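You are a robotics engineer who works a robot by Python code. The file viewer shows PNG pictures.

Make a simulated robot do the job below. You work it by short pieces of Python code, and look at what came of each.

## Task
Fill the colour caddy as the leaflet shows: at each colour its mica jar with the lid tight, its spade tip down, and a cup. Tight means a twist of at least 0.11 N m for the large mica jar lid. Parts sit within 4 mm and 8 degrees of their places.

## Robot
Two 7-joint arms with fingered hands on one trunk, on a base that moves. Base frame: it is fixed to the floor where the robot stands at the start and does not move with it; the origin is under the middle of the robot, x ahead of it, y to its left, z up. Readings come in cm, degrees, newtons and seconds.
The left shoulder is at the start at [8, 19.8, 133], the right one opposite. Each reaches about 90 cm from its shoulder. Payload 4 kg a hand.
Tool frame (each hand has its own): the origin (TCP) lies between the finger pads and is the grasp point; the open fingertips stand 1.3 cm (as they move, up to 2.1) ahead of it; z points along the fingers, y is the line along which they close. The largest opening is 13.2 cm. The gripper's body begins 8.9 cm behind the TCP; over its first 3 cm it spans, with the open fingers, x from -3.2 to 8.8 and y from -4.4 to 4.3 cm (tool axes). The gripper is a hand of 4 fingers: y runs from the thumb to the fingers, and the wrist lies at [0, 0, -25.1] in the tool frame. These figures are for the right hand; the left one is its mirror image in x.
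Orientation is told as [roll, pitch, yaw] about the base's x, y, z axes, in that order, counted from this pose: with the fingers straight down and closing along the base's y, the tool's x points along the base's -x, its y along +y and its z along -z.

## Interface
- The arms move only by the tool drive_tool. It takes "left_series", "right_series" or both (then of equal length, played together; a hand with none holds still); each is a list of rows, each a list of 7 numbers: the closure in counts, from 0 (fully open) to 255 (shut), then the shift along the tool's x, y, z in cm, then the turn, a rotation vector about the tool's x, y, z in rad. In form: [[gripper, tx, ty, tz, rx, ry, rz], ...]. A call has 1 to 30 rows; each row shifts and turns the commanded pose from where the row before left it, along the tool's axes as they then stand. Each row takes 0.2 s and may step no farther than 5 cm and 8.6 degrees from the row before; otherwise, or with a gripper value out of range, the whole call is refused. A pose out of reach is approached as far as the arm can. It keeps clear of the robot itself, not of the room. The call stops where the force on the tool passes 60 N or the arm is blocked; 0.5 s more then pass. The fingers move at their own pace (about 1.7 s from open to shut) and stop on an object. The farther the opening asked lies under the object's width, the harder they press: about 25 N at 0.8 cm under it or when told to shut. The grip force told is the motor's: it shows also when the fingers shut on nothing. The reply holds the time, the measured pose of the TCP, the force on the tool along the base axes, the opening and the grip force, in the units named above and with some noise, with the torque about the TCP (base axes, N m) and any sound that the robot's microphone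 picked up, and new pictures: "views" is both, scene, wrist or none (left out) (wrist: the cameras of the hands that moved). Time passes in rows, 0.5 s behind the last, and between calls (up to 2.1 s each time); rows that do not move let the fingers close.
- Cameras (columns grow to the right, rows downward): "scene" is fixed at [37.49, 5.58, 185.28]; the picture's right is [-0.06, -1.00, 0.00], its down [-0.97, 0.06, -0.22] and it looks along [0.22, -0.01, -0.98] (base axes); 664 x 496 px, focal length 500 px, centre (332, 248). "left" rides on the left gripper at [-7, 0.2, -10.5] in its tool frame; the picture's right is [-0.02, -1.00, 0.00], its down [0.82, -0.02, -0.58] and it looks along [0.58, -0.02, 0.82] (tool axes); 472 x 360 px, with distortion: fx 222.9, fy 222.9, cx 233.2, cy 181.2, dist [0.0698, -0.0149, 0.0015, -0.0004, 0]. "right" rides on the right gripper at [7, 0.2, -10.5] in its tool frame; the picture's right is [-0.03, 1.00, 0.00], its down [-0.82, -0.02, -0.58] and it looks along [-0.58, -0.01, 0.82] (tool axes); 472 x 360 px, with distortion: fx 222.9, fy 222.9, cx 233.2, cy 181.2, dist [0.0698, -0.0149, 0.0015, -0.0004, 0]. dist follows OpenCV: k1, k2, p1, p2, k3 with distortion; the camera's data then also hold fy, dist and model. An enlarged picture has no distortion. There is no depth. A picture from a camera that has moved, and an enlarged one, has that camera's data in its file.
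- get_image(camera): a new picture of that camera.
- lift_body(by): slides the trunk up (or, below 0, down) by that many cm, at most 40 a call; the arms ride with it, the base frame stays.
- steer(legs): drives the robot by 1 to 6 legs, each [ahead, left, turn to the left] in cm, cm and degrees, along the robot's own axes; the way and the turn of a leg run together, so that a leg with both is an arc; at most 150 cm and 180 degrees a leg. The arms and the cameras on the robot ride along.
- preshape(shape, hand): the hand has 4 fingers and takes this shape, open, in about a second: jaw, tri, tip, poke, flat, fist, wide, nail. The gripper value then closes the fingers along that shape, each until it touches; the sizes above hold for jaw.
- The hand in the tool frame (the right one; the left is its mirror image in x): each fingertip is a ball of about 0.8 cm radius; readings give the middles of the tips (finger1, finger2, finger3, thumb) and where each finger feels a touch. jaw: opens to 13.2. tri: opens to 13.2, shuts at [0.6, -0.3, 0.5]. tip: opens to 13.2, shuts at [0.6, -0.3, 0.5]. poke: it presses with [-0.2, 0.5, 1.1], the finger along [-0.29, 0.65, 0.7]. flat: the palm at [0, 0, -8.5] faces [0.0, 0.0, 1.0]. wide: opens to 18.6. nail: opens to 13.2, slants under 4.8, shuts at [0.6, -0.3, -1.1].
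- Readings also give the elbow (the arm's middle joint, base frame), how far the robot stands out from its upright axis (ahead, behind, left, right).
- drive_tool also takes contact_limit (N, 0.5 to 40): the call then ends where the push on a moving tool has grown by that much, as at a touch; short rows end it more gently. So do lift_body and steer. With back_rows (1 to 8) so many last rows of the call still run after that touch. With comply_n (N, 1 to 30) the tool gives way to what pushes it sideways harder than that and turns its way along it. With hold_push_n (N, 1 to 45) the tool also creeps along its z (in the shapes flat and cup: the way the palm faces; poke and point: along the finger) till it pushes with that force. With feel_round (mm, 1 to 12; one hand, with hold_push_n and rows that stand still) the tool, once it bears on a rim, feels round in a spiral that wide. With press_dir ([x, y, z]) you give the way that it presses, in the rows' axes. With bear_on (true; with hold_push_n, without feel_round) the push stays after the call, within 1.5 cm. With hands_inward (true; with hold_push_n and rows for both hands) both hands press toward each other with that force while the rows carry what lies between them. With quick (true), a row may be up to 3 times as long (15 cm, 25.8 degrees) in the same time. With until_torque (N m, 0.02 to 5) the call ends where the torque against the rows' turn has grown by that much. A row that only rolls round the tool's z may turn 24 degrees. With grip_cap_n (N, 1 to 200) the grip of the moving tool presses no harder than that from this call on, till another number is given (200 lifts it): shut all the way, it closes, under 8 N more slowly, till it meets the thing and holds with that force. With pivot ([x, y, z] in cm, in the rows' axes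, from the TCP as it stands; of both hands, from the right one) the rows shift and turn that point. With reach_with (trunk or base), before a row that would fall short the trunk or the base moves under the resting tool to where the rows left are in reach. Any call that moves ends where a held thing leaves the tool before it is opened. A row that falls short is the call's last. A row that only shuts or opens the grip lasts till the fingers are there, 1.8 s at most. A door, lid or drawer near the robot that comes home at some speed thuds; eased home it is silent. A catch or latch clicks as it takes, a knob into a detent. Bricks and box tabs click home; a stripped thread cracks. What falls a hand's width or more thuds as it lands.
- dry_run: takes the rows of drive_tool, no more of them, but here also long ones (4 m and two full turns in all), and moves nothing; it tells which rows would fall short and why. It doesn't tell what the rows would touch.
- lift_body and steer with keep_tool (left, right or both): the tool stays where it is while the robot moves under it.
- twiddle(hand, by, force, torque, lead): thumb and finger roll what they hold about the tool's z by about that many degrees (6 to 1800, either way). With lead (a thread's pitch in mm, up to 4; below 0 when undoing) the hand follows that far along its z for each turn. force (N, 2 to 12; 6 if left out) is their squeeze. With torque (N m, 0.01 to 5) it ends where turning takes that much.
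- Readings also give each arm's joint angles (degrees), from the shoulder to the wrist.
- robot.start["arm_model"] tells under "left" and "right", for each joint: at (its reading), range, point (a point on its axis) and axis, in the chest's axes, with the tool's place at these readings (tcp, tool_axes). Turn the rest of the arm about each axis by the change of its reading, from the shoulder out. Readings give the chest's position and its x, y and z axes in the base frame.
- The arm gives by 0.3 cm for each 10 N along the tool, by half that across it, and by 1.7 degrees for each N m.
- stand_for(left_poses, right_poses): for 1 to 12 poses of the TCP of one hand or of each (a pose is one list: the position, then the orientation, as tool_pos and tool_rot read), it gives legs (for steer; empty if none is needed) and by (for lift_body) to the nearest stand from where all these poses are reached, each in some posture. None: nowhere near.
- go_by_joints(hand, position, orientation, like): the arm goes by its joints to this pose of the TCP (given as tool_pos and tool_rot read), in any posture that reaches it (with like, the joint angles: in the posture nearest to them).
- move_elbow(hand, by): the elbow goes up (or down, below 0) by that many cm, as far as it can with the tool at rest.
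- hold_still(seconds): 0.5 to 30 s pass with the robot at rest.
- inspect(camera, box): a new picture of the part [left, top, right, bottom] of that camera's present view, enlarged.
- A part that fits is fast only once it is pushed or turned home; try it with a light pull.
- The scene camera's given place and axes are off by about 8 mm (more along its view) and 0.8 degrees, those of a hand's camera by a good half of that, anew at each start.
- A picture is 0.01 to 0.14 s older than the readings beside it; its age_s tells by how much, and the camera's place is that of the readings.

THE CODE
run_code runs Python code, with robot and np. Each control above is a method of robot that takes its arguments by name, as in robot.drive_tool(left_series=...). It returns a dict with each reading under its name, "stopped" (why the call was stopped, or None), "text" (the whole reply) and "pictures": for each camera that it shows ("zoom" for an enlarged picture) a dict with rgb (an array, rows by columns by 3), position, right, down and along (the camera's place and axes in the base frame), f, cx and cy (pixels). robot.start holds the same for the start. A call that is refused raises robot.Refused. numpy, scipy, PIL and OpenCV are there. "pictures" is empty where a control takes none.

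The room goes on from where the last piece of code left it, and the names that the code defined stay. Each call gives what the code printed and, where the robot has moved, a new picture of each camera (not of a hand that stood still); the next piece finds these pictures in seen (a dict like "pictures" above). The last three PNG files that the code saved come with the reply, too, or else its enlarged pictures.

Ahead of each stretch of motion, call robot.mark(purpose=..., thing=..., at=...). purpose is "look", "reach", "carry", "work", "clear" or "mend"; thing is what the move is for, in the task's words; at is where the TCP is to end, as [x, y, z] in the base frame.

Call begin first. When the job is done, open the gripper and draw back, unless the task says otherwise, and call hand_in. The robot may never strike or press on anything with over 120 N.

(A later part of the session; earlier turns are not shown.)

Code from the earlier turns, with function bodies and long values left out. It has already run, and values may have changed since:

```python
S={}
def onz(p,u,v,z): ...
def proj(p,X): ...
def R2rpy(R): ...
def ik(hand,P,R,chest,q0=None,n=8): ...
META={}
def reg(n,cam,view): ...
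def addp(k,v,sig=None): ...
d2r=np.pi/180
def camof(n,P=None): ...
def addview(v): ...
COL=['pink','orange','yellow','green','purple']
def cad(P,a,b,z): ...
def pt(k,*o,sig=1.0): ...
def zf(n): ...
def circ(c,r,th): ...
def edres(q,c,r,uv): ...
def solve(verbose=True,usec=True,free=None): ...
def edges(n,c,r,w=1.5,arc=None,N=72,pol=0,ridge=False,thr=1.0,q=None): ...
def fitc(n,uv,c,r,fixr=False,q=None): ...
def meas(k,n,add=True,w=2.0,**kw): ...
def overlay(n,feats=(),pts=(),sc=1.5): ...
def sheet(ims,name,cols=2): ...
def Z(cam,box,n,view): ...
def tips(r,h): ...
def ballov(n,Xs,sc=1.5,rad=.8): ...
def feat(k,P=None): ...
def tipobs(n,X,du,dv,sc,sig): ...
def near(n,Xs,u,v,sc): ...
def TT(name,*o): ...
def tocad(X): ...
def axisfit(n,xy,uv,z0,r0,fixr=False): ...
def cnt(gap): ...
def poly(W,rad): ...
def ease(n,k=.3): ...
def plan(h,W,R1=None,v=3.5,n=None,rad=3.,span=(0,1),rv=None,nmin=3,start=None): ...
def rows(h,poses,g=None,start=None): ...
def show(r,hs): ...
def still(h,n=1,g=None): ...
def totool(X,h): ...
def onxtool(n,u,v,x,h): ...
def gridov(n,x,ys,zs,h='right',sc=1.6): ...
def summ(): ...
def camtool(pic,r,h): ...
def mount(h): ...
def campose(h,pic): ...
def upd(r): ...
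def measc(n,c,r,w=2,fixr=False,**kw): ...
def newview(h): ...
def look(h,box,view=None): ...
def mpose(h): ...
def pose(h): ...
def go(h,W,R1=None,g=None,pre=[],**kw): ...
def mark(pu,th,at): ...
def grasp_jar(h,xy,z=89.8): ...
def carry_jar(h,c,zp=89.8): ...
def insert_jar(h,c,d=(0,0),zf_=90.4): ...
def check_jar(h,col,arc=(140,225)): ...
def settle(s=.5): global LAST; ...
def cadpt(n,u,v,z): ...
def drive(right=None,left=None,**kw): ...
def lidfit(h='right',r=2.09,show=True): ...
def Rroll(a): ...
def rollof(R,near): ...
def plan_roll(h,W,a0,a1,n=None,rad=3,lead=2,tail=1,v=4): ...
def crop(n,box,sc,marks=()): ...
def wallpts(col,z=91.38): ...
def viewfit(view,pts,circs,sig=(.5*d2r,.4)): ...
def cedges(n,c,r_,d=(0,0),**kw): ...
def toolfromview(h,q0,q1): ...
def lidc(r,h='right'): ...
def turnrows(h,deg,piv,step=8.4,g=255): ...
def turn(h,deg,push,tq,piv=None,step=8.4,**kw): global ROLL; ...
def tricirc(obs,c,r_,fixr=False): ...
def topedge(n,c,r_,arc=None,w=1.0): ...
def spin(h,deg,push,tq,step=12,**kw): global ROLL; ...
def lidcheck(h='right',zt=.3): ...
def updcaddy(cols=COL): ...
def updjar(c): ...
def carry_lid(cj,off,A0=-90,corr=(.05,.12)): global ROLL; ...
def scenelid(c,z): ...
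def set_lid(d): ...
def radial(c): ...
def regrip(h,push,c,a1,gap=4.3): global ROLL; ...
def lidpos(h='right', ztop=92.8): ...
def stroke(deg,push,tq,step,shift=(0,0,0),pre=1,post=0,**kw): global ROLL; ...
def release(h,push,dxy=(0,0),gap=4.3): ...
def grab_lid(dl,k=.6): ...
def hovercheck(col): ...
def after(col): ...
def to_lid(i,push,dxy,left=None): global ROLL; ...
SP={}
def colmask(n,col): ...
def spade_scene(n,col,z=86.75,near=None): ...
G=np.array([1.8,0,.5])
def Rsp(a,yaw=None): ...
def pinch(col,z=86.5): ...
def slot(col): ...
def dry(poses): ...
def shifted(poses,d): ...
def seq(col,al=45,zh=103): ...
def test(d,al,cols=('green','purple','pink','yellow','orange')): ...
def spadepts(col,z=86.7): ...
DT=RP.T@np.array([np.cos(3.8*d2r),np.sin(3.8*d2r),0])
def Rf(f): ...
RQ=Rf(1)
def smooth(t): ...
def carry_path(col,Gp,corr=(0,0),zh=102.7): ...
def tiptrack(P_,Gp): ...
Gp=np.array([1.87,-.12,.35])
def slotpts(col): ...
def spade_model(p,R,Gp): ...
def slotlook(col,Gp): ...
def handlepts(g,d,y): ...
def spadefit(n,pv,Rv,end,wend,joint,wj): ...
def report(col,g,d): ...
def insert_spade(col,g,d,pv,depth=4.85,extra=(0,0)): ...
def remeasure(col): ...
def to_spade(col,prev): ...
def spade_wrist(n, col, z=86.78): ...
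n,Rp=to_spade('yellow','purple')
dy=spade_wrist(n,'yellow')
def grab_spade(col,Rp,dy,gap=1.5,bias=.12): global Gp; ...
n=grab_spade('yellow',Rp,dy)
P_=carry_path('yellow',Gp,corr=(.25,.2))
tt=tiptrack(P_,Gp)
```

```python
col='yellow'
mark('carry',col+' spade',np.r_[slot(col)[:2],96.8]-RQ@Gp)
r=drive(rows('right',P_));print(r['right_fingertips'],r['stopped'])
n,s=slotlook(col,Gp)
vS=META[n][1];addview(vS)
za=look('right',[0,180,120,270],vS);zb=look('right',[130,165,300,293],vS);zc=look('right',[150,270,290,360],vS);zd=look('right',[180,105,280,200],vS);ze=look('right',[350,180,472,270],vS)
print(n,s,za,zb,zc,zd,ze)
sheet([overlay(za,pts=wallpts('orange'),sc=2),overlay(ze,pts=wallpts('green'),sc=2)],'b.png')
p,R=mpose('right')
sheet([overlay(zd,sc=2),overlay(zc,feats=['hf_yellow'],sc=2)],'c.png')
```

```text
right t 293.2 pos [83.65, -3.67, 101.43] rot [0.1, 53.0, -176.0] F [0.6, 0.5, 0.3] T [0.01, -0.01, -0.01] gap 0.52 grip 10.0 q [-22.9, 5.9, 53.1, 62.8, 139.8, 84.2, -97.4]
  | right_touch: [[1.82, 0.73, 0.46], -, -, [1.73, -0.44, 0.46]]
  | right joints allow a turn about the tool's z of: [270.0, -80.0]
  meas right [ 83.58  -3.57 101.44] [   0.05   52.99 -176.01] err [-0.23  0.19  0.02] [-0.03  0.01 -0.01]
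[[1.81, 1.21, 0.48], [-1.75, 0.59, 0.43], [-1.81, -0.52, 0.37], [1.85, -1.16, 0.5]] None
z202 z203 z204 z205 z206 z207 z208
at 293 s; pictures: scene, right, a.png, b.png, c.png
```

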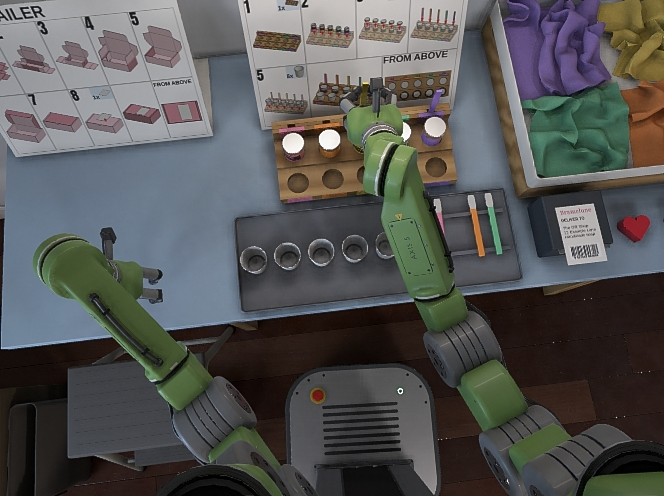

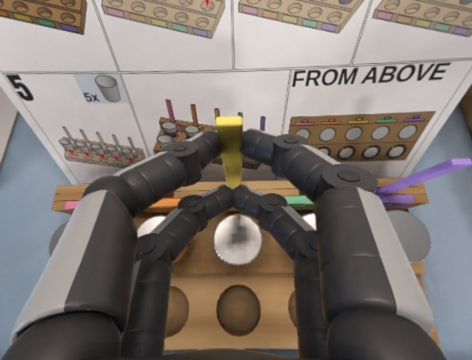

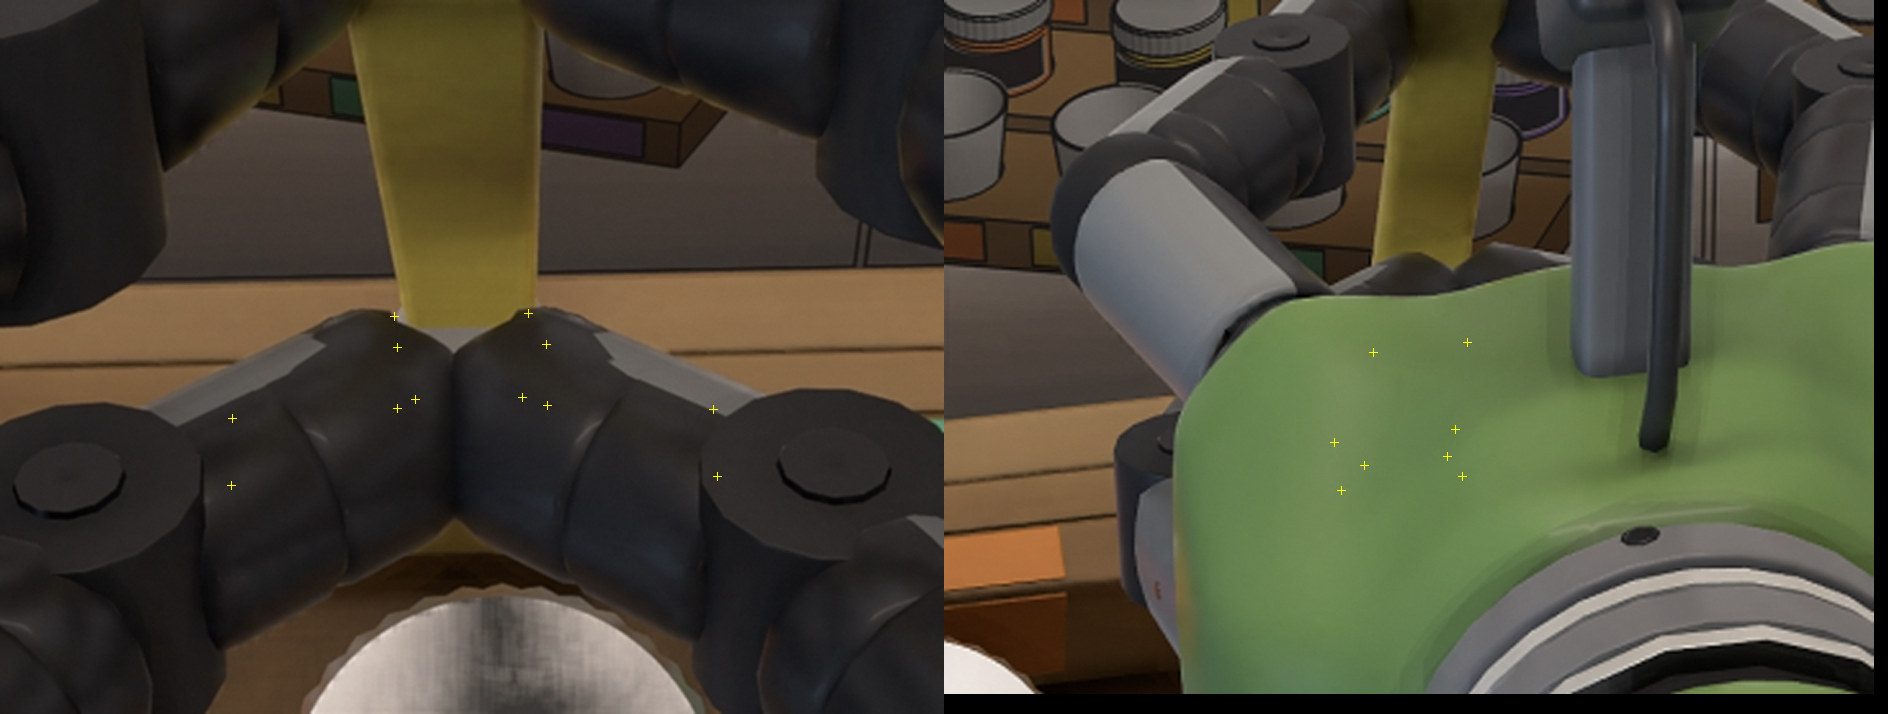

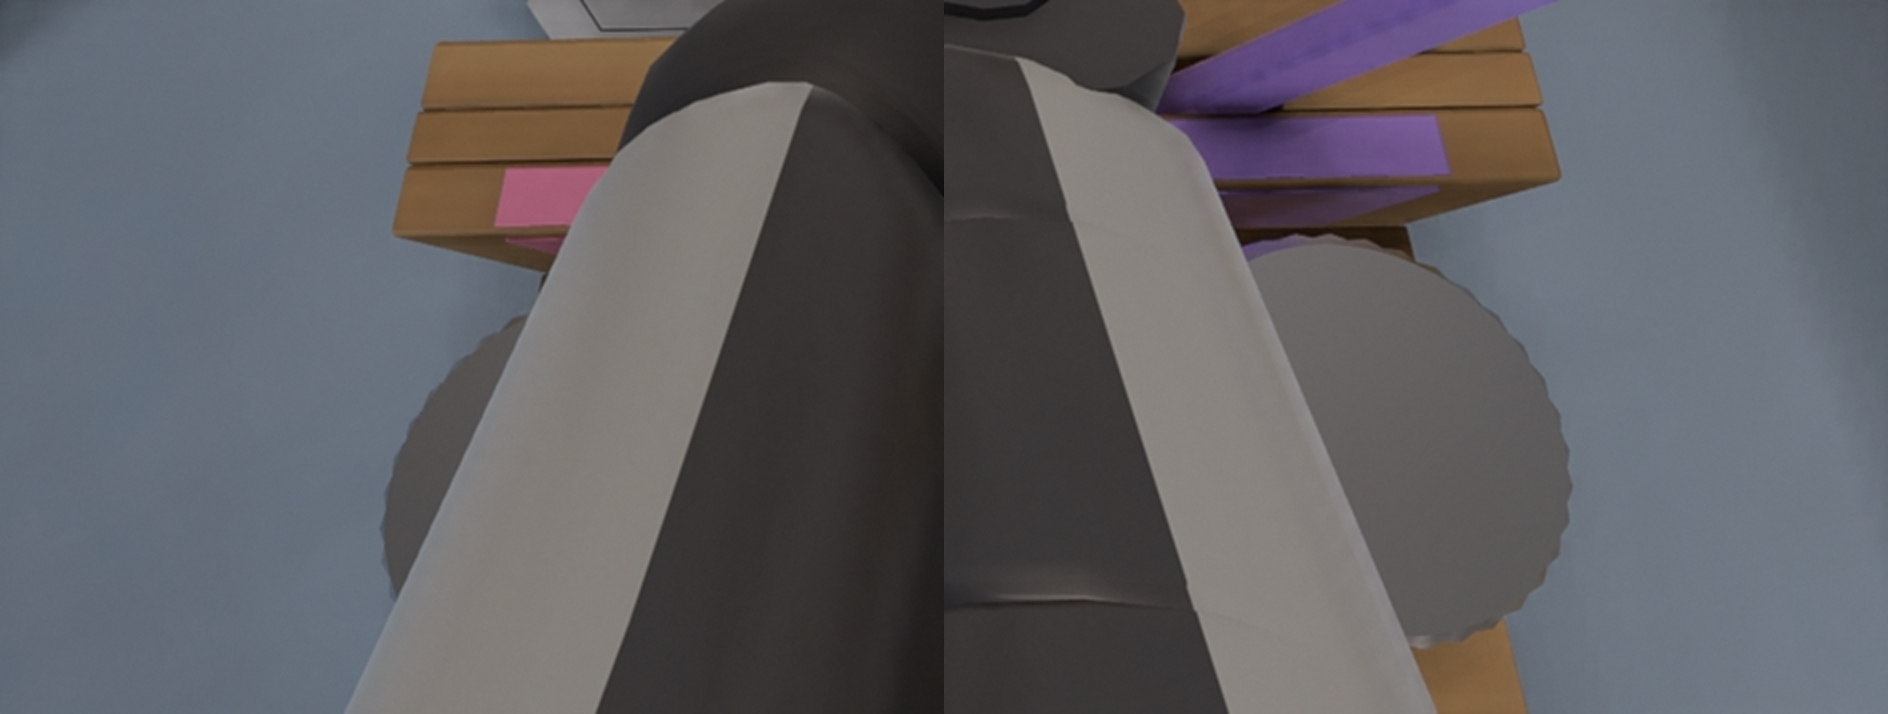

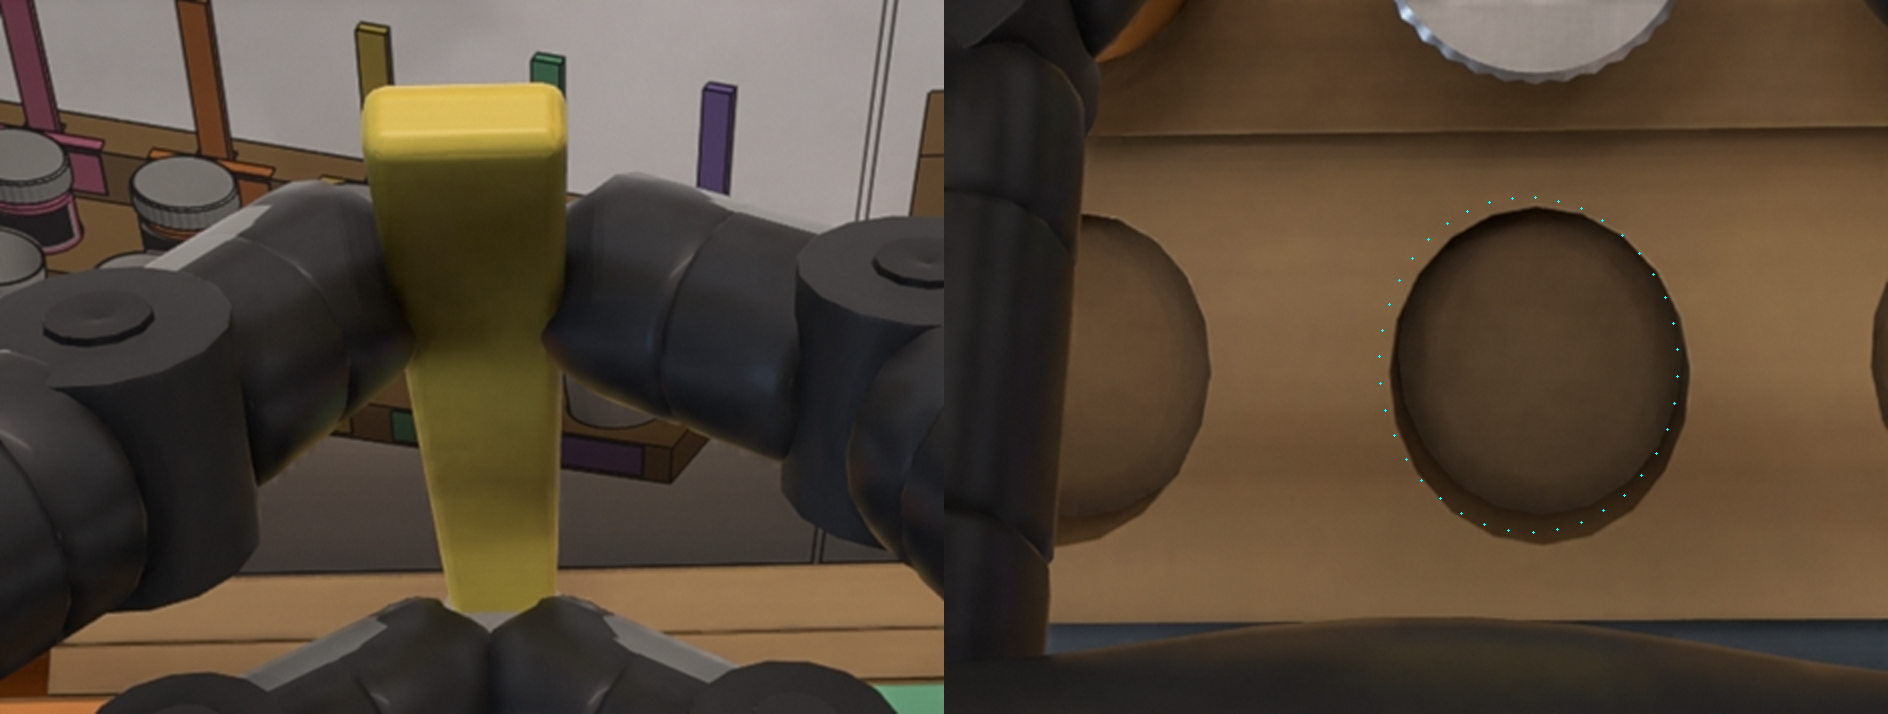

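```python
sheet([overlay(za,pts=wallpts('pink'),sc=2),overlay(ze,pts=wallpts('purple'),sc=2)],'b.png')
sheet([overlay(zb,pts=wallpts('orange')+wallpts('green')+wallpts('yellow'),sc=3.5)],'c.png',1)
print(S[za]['rgb'].shape,S[zb]['rgb'].shape,S[zd]['rgb'].shape)
```

```text
(357, 472, 3) (357, 472, 3) (357, 472, 3)
at 293 s; pictures: b.png, c.png
```

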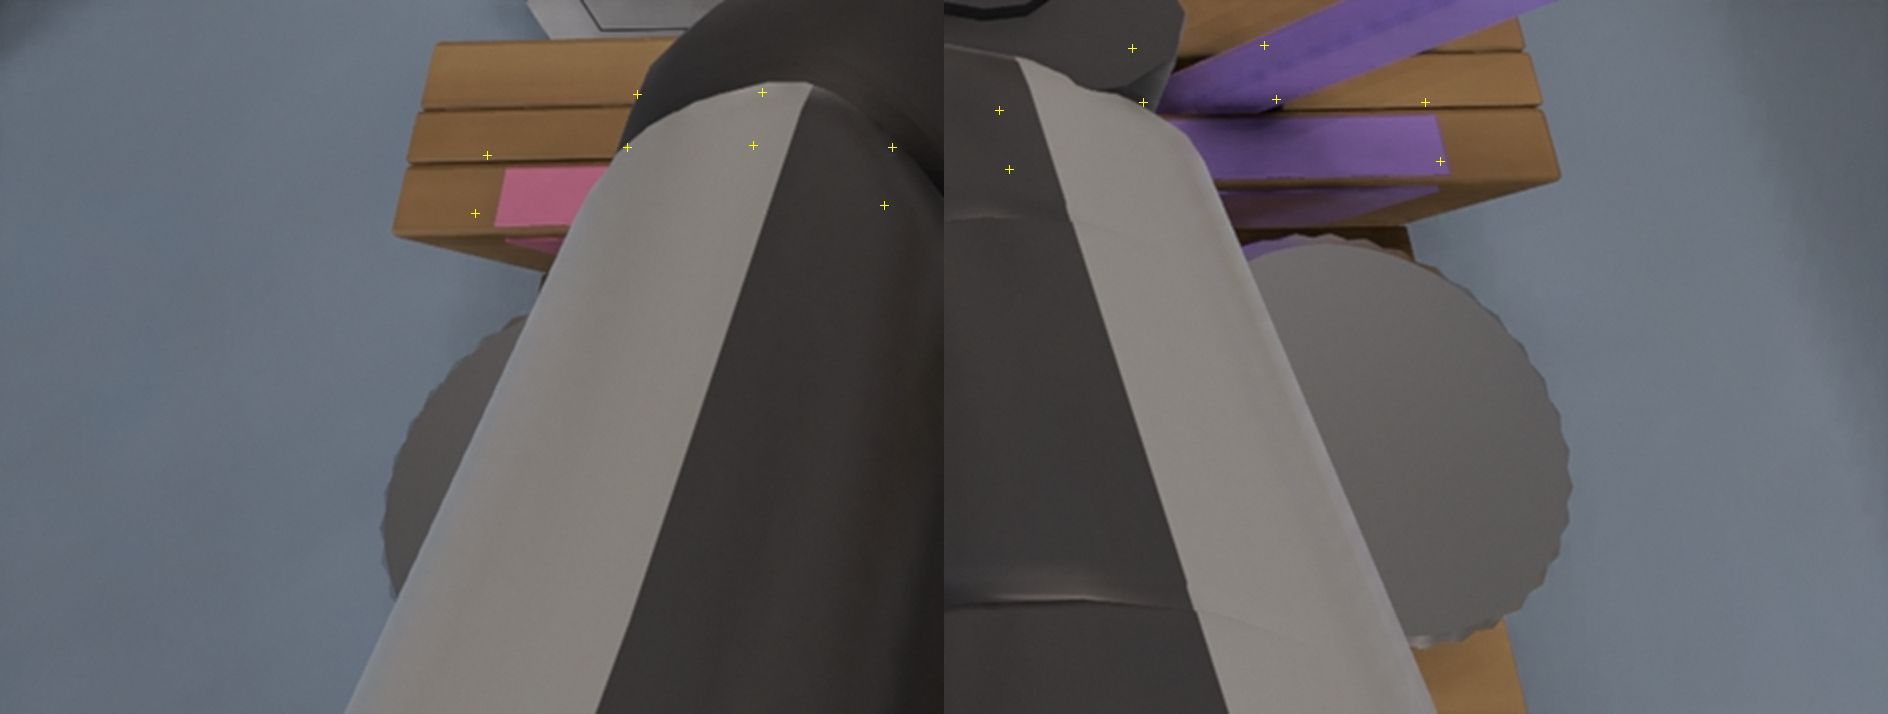

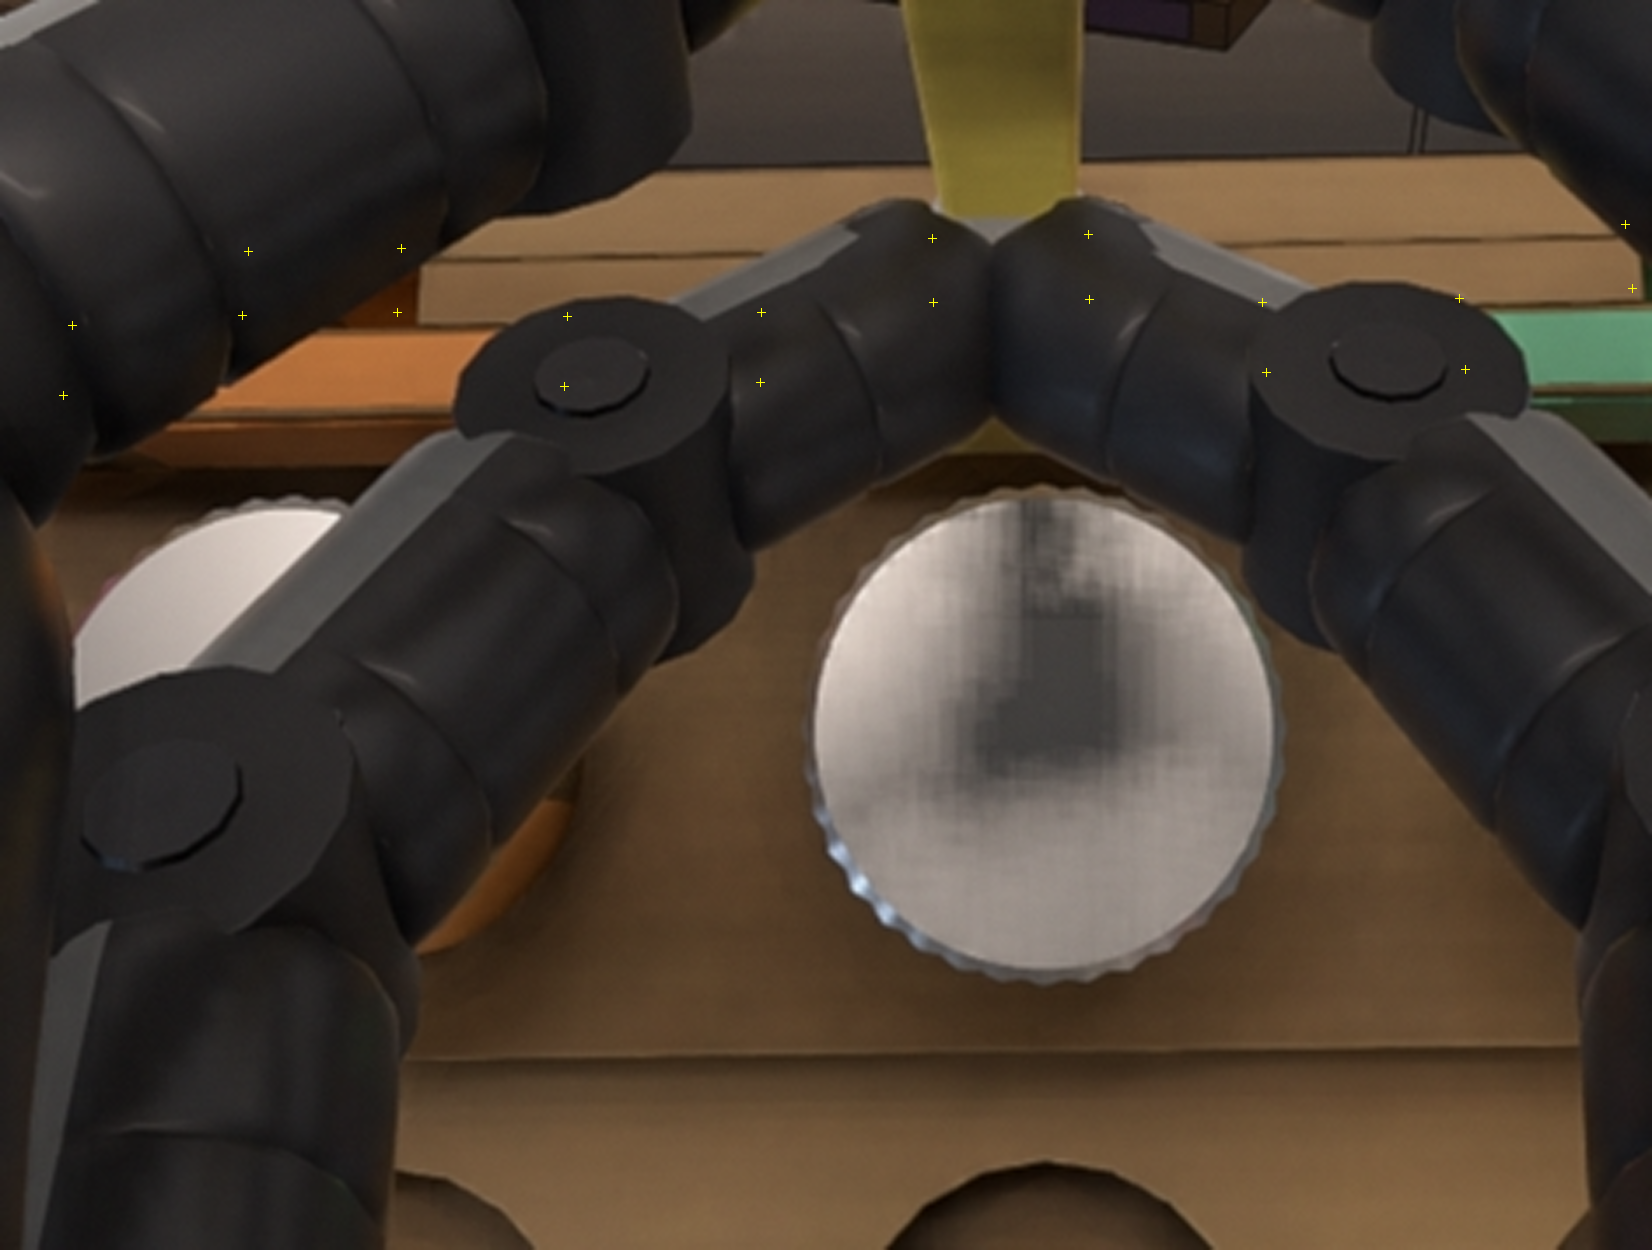

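```python
wp=wallpts
pts=[(za,wp('pink')[0],495/2,226/2),(za,wp('pink')[2],506/2,169/2),(ze,wp('purple')[1],(1449-944)/2,174/2),(ze,wp('purple')[3],(1435-944)/2,115/2),
(zb,wp('orange')[5],418/3.5,324/3.5),(zb,wp('orange')[7],421/3.5,263/3.5),(zb,wp('green')[4],1643/3.5,300/3.5)]
q0=camof(zd)
viewfit(vS,pts,[],sig=(.3*d2r,.3))
c_,r_=feat('hf_yellow');uv=edges(zc,c_,r_,w=2,pol=1);print(len(uv))
viewfit(vS,pts,[(zc,c_,r_,uv)],sig=(.3*d2r,.3))
q1=camof(zd);pv,Rv=toolfromview('right',q0,q1);print(pv,pv-mpose('right')[0])
for n_,X,u,v in pts: print(proj(camof(n_),X)[0]-[u,v])
sheet([overlay(zd,sc=3),overlay(zc,feats=['hf_yellow'],sc=1)],'c.png')
```

```text
view [ 0.04 -0.06  0.01] [-0.14 -0.14 -0.09] cost 1.621229272182754
72
view [ 0.35 -0.08  0.  ] [-0.13 -0.02 -0.1 ] cost 2.6292529960362705
[ 83.64  -3.43 101.56] [0.06 0.15 0.13]
[-0.42 -0.25]
[ 0.28 -0.48]
[ 0.36 -0.19]
[-0.33 -0.08]
[-0.79  1.09]
[-0.35  0.3 ]
[0.94 1.03]
at 293 s; pictures: none, as the robot has not moved
```

```python
p,R=mpose('right')
sheet([overlay(zd,sc=3)],'d.png',1)
```

```text
at 293 s; pictures: d.png
```

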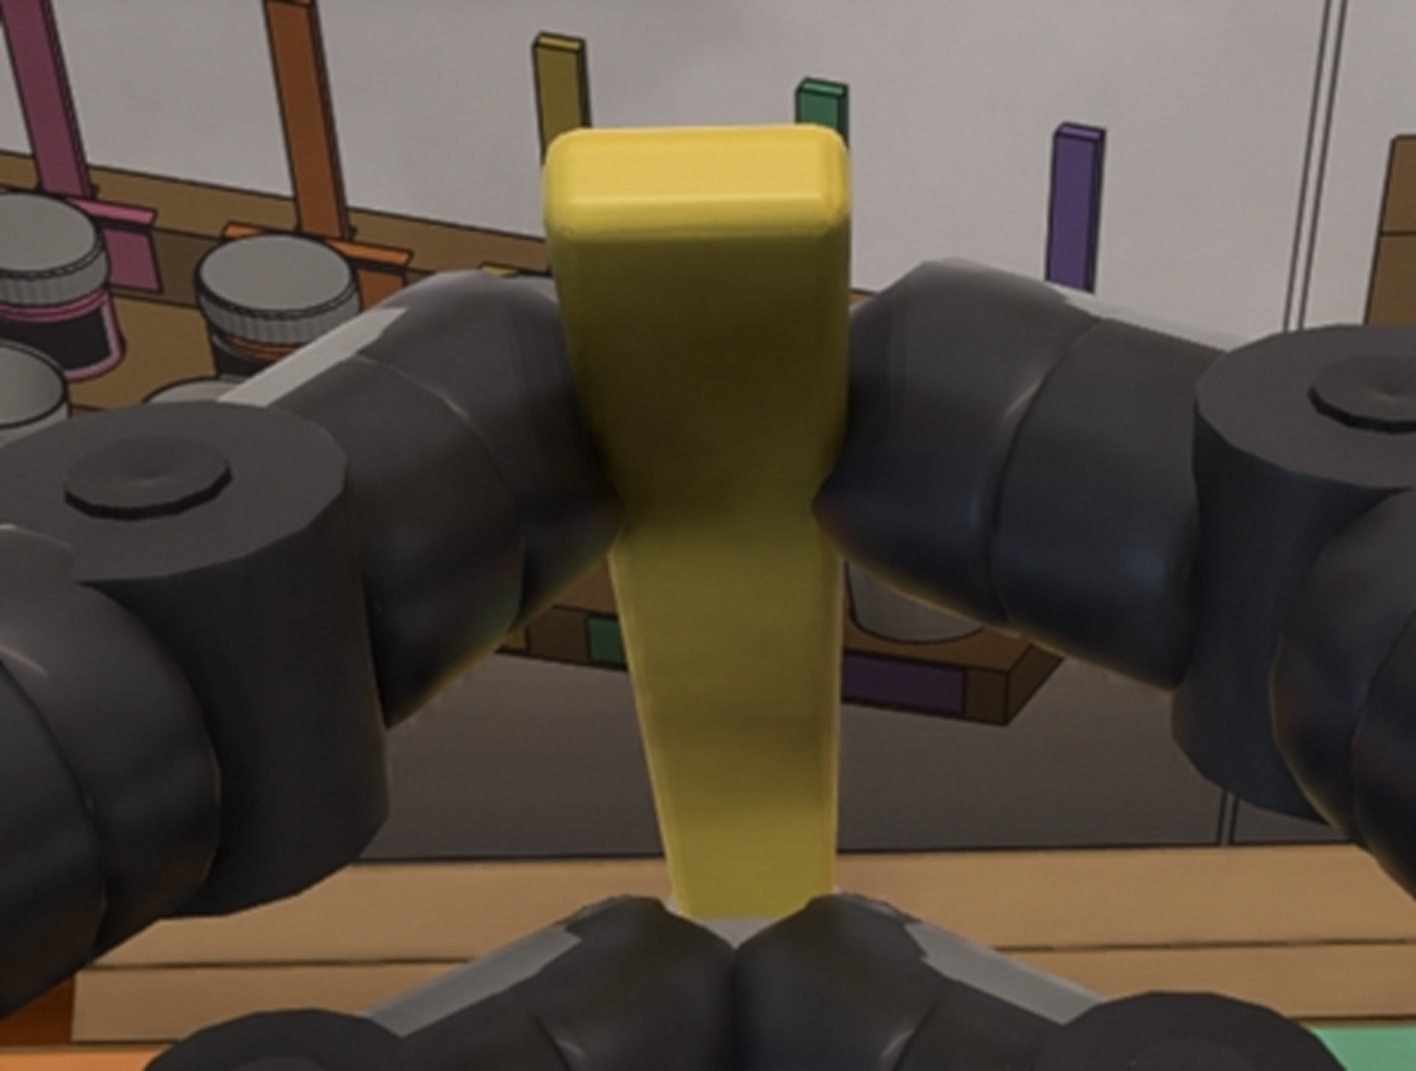

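```python
g,d=spadefit(zd,pv,Rv,np.array([232.4,58.5]),101.7,np.array([251.7,305.5]),53)
report(col,g,d)
```

```text
spade in hand [-0.2   0.07  0.15] [ 1.59 -0.04] res [-0.05 -0.07 -0.01  0.02  1.67  0.02]
tip - slot [-0.06  0.1   0.81] joint - slot [-0.16  0.1   3.83] lean (a,b) deg [1.93 0.01]
at 293 s; pictures: none, as the robot has not moved
```

```python
mark('carry','yellow spade',mpose('right')[0]-[0,0,5.6])
r=insert_spade('yellow',g,d,pv)
n2=look('right',[130,105,340,265])
sheet([overlay(n2,sc=2)],'a.png',1)
```

```text
right t 296.4 pos [84.02, -3.76, 95.83] rot [-0.2, 51.1, -176.2] F [-0.2, -1.0, 0.1] T [-0.01, -0.01, 0.0] gap 0.52 grip 10.2 q [-22.2, 6.0, 47.9, 61.0, 142.7, 77.6, -93.7]
  | right_touch: [[1.8, 0.67, 0.52], -, -, [1.8, -0.53, 0.48]]
  | right joints allow a turn about the tool's z of: [270.0, -80.0]
  meas right [84.05 -3.74 95.76] [  -0.22   51.2  -176.42] err [-0.07  0.05 -0.05] [ 0.17 -0.13 -0.2 ]
went down 5.658924599876329 of 5.661475903049194 [[1.81, 1.21, 0.48], [-1.75, 0.59, 0.43], [-1.81, -0.52, 0.37], [1.85, -1.16, 0.5]]
at 296 s; pictures: scene, right, a.png
```

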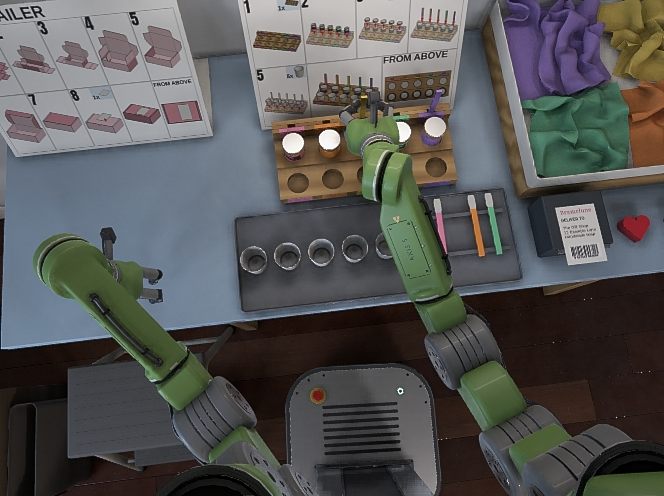

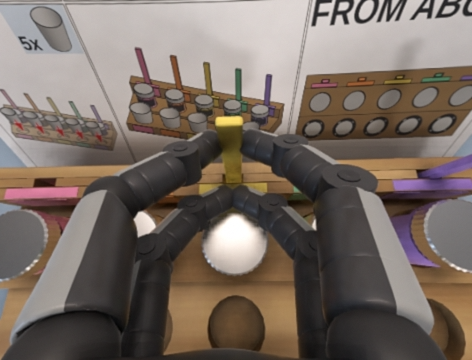

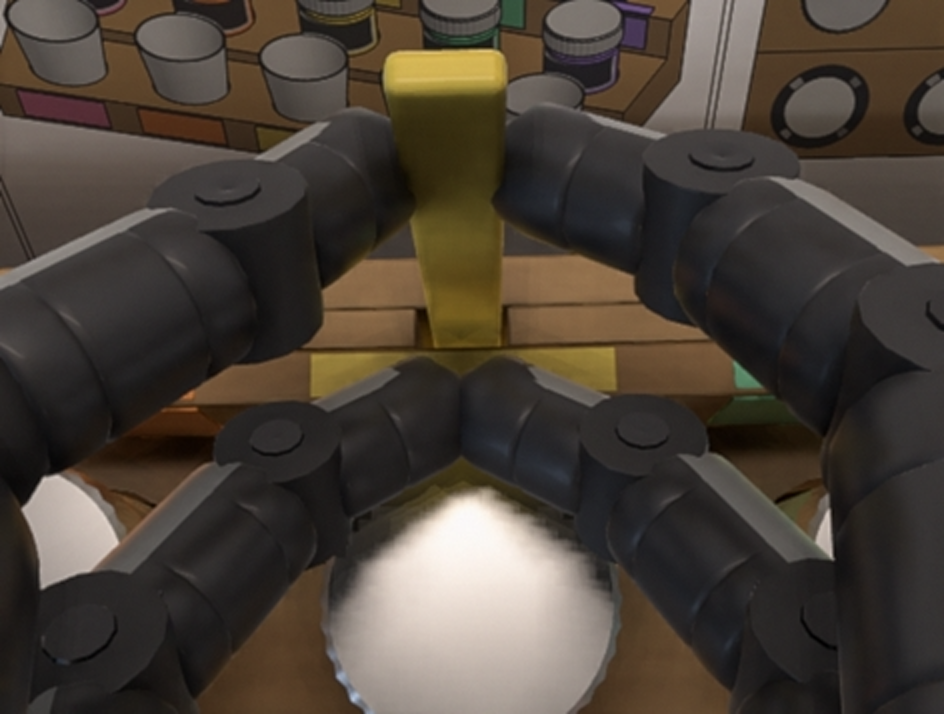

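```python
n=remeasure('pink');print(SP['pink'])
sheet([overlay(n,pts=[pinch('pink',86.75),np.r_[SP['pink'][0],86.75]],sc=1.5)],'a.png',1)
```

```text
pink mid [ 62.32 -18.64] yaw 4.89 L 7.68 W 1.14 end [ 58.49 -18.96] joint [ 66.14 -18.31]
  moved [ 1.49 -0.37]
(array([ 62.32, -18.64]), array([1.  , 0.09]), np.float64(7.678354437648431), np.float64(1.140858436810313))
at 296 s; pictures: a.png
```

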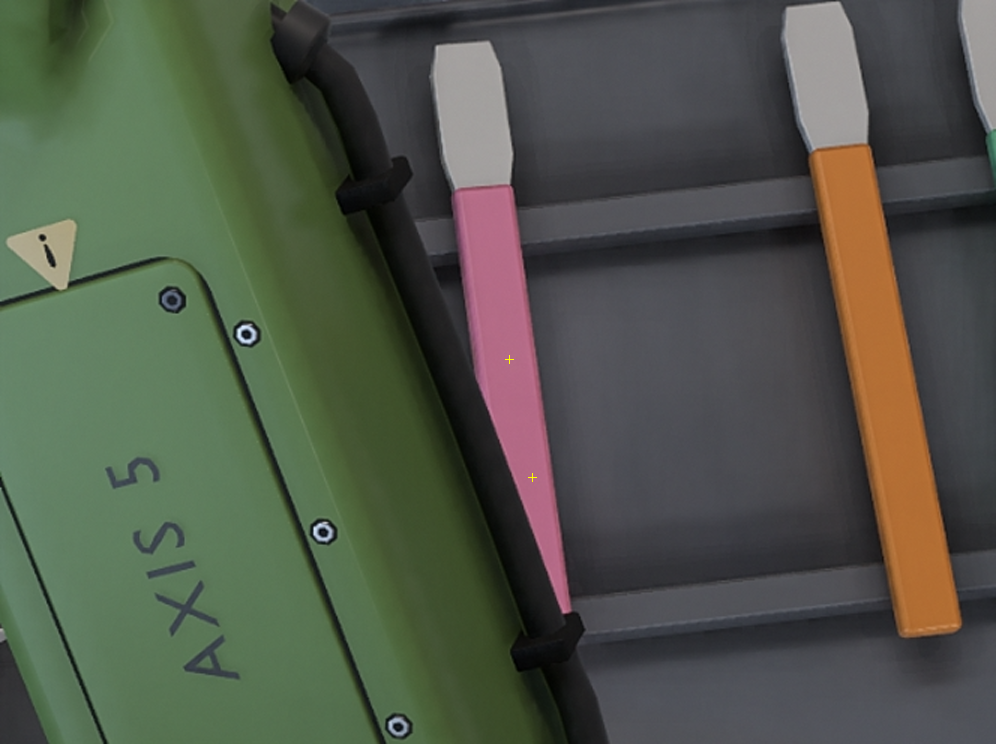

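```python
q=camof(n);z=86.75
A=onz(q,513/1.5,186/1.5,z);B=onz(q,571.5/1.5,610/1.5,z);J=onz(q,483.5/1.5,187.5/1.5,z)
a=(A-B)[:2];a/=np.linalg.norm(a);print(np.degrees(np.arctan2(a[1],a[0])),J)
Ao=onz(q,869/1.5,145/1.5,z);Bo=onz(q,961/1.5,622/1.5,z);Jo=onz(q,839/1.5,148/1.5,z);ao=(Ao-Bo)[:2];ao/=np.linalg.norm(ao);print('orange',np.degrees(np.arctan2(ao[1],ao[0])),Jo[:2]-5*ao,SP['orange'][0])
SP['pink']=(J[:2]-5*a,a,10.,1.22);print(SP['pink'])
```

```text
1.761949730773966 [ 65.87 -18.48  86.75]
orange 3.850433556404753 [ 61.33 -25.96] [ 61.31 -25.95]
(array([ 60.87, -18.63]), array([1.  , 0.03]), 10.0, 1.22)
at 296 s; pictures: none, as the robot has not moved
```

```python
n,Rp=to_spade('pink','yellow');dy=spade_wrist(n,'pink')
p,R=mpose('right')
sheet([overlay(n,pts=[p+R@G,pinch('pink',86.78)],sc=1.5)],'a.png',1)
```

```text
right t 297.9 pos [84.02, -3.75, 95.84] rot [-0.2, 51.0, -176.2] F [-0.1, -0.5, 0.5] T [-0.01, -0.01, 0.02] gap 2.19 grip 0.0 q [-22.2, 6.0, 47.9, 60.9, 142.7, 77.6, -93.7]
  | left_mean force: [0.13, -0.04, 0.15]
  | right_mean force: [0.0, 0.01, -0.2]
  | right joints allow a turn about the tool's z of: [270.0, -80.0]
  meas right [84.05 -3.73 95.77] [  -0.19   51.2  -176.39] err [-0.07  0.05 -0.04] [ 0.15 -0.13 -0.19]
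right t 303.8 pos [59.52, -18.75, 89.77] rot [0.0, -37.0, 2.0] F [-0.1, -0.5, 0.2] T [0.02, 0.04, -0.04] gap 1.93 grip 0.0 q [-8.5, -31.6, 36.9, 120.0, 142.1, 107.1, 61.1]
  | right joints allow a turn about the tool's z of: [110.0, -240.0]
  meas right [ 59.42 -18.82  89.84] [  0.06 -37.13   1.97] err [-0.16 -0.15  0.06] [ 0.06 -0.12  0.25]
[ 59.58 -18.67  89.78]
handle yaw 1.75 y off from pinch 0.09 167
at 304 s; pictures: scene, right, a.png
```

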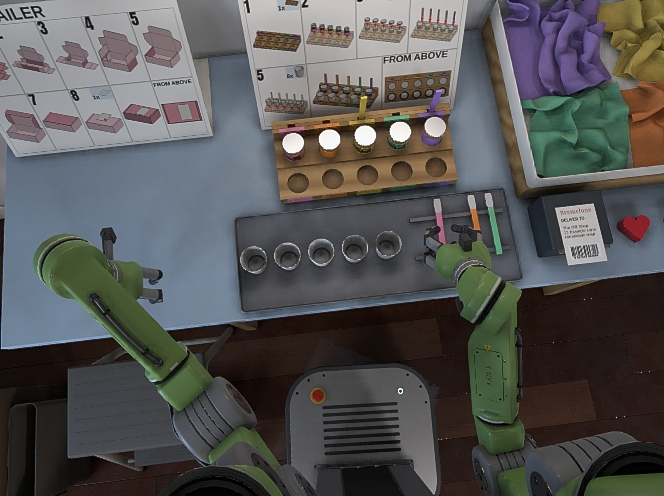

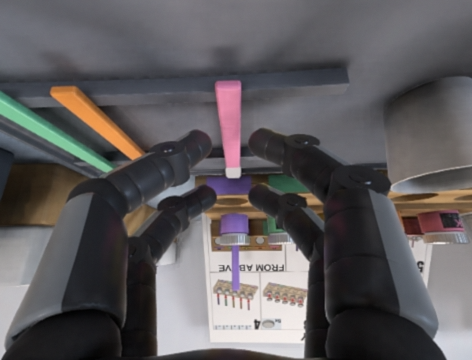

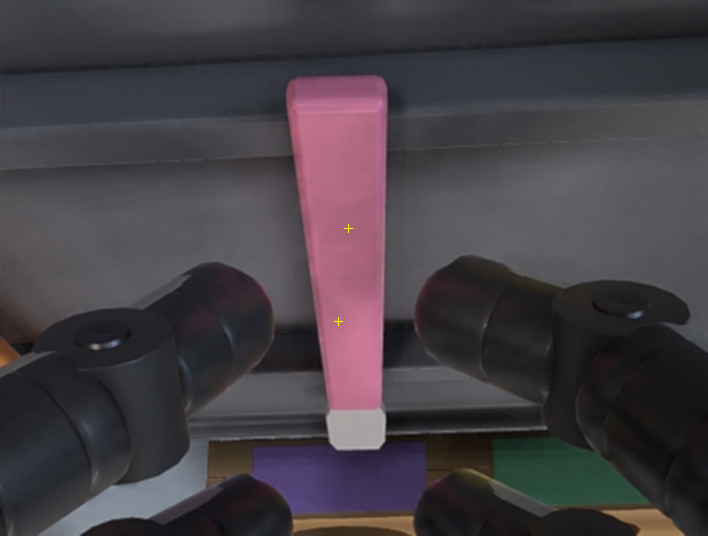

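```python
col='pink'
n=grab_spade(col,Rp,dy,gap=1.8,bias=.05)
sheet([overlay(n,sc=1.5)],'a.png',1)
P_=carry_path(col,Gp,corr=(.1,.2));tt=tiptrack(P_,Gp)
for (p,R),t in zip(P_,tt): print(np.round(p,1),np.round(t,1))
```

```text
right t 305.1 pos [59.71, -18.58, 88.03] rot [-0.1, -37.0, 1.7] F [-0.4, -0.8, 0.6] T [0.03, 0.03, 0.0] gap 1.79 grip 0.0 q [-9.2, -31.1, 34.3, 119.0, 143.2, 103.1, 64.1]
  | right joints allow a turn about the tool's z of: [110.0, -240.0]
  meas right [ 59.64 -18.65  88.06] [ -0.1  -36.98   1.72] err [ 0.07 -0.05 -0.  ] [-0.08  0.02 -0.1 ]
right t 306.1 pos [59.7, -18.6, 88.03] rot [-0.1, -37.0, 1.7] F [-0.2, -0.1, -1.1] T [0.01, 0.0, -0.02] gap 0.64 grip 0.3 q [-9.2, -31.1, 34.3, 119.0, 143.2, 103.1, 64.1]
  | left_mean force: [-0.1, -0.12, -0.04]
  | right_mean force: [0.03, -0.02, -0.01]
  | right_touch: [[1.85, 0.67, 0.52], -, -, [1.8, -0.44, 0.47]]
  | right joints allow a turn about the tool's z of: [110.0, -240.0]
  meas right [ 59.64 -18.67  88.05] [ -0.1  -36.97   1.72] err [ 0.07 -0.07 -0.01] [-0.08  0.02 -0.1 ]
[[ 1.8   1.35  0.45]
 [-1.76  0.82  0.52]
 [-1.82 -0.69  0.44]
 [ 1.85 -1.28  0.49]]
[ 59.6 -18.6  88.5] [ 68.7 -17.9  87.1]
[ 59.6 -18.6  89.3] [ 68.7 -17.9  87.9]
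[ 59.6 -18.6  90.2] [ 68.7 -17.9  88.8]
[ 59.6 -18.4  91.2] [ 68.7 -17.3  89.8]
[ 59.5 -18.2  92.2] [ 68.5 -16.2  90.9]
[ 59.6 -17.7  93.3] [ 68.3 -14.9  91.9]
[ 59.9 -17.   94.4] [ 68.2 -13.3  92.9]
[ 60.4 -16.   95.5] [ 68.4 -11.6  93.8]
[ 61.2 -14.8  96.6] [68.6 -9.7 94.6]
[ 62.1 -13.4  97.7] [69.  -7.7 95.3]
[ 63.2 -11.8  98.7] [69.6 -5.7 95.9]
[ 64.4 -10.1  99.7] [70.2 -3.6 96.4]
[ 65.8  -8.3 100.6] [70.9 -1.6 96.7]
[ 67.2  -6.5 101.3] [71.7  0.3 96.9]
[ 68.7  -4.6 102. ] [72.7  2.2 97. ]
[ 70.3  -2.7 102.6] [73.6  3.9 96.9]
[ 71.8  -0.8 103. ] [74.7  5.4 96.7]
[ 73.4   1.  103.2] [75.8  6.8 96.4]
[ 74.9   2.7 103.3] [76.9  8.  96. ]
[ 76.4   4.3 103.3] [78.1  9.  95.4]
[ 77.8   5.8 103.1] [79.2  9.7 94.8]
[ 79.1   7.1 103. ] [80.4 10.2 94.3]
[ 80.3   8.2 102.9] [81.5 10.5 94. ]
[ 81.2   9.  102.8] [82.5 10.5 93.7]
[ 82.1   9.7 102.7] [83.4 10.2 93.6]
[ 82.6  10.2 102.5] [84.  10.2 93.3]
[ 82.9  10.5 102.1] [84.3 10.6 92.9]
[ 83.   10.6 101.6] [84.4 10.6 92.5]
[ 83.   10.6 101.4] [84.4 10.6 92.2]
at 306 s; pictures: scene, right, a.png
```

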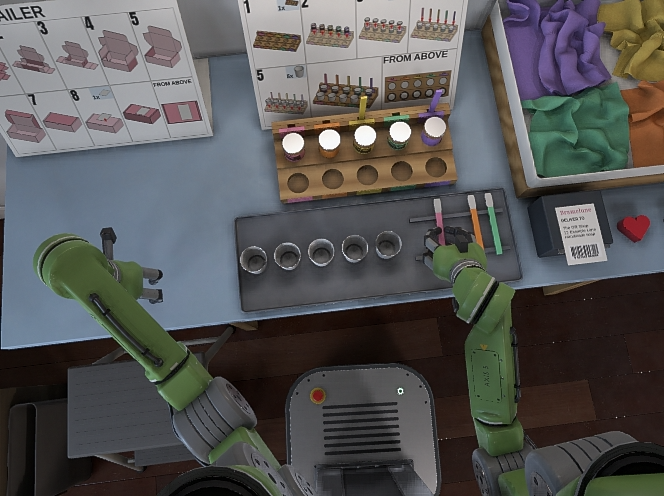

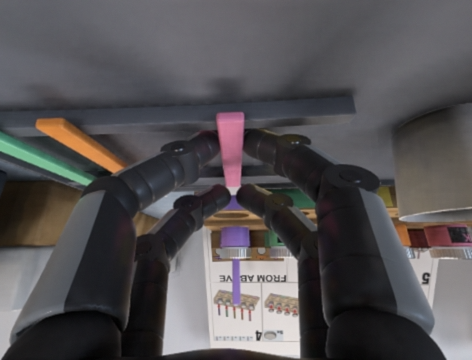

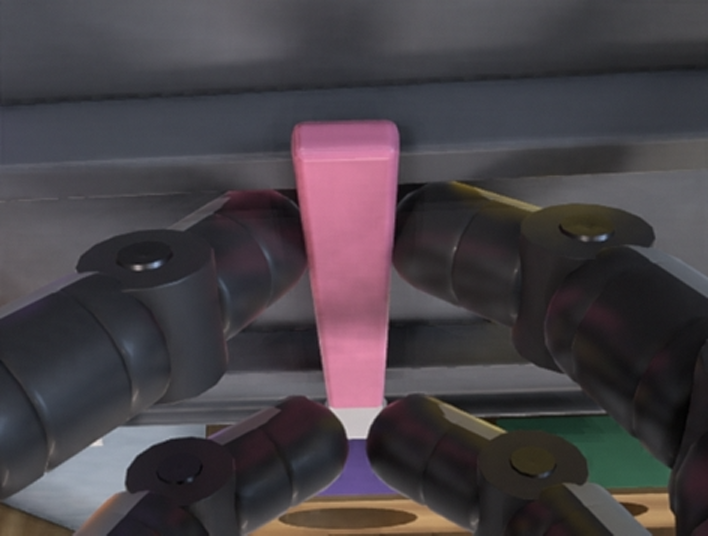

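```python
r=robot.get_image(camera='right');print(r['text'][:600])
```

```text
taken
at 306 s; pictures: none, as the robot has not moved
```

```python
def hoverpics(col):
    global vS,za,zb,zc,zd,ze
    vS=newview('right');addview(vS)
    za=look('right',[0,165,120,255],vS);zb=look('right',[130,165,320,308],vS);zc=look('right',[150,265,320,360],vS);zd=look('right',[180,105,280,200],vS);ze=look('right',[350,165,472,257],vS)
    W=sum([wallpts(c) for c in COL],[])
    sheet([overlay(za,pts=W,sc=2),overlay(ze,pts=W,sc=2)],'a.png')
    sheet([overlay(zb,pts=W,sc=3.5)],'b.png',1)
    sheet([overlay(zd,sc=3)],'c.png',1)
mark('carry',col+' spade',np.r_[slot(col)[:2],96.8]-RQ@Gp)
r=drive(rows('right',P_));print(r['right_fingertips'],r['stopped'])
hoverpics(col)
```

```text
right t 312.2 pos [83.06, 10.65, 101.34] rot [0.3, 53.0, -175.8] F [-0.1, 0.1, 0.0] T [-0.01, -0.02, 0.04] gap 0.57 grip 10.0 q [-37.6, 22.3, 45.5, 46.5, 128.2, 81.7, -80.7]
  | right_touch: [[1.79, 0.7, 0.44], -, -, [1.79, -0.49, 0.46]]
  | right joints allow a turn about the tool's z of: [260.0, -100.0]
  meas right [ 83.02  10.69 101.45] [   0.27   52.96 -175.87] err [0.05 0.13 0.04] [-0.16  0.03 -0.03]
[[1.77, 1.23, 0.52], [-1.77, 0.57, 0.43], [-1.79, -0.45, 0.38], [1.79, -1.07, 0.54]] None
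at 312 s; pictures: scene, right, a.png, b.png, c.png
```

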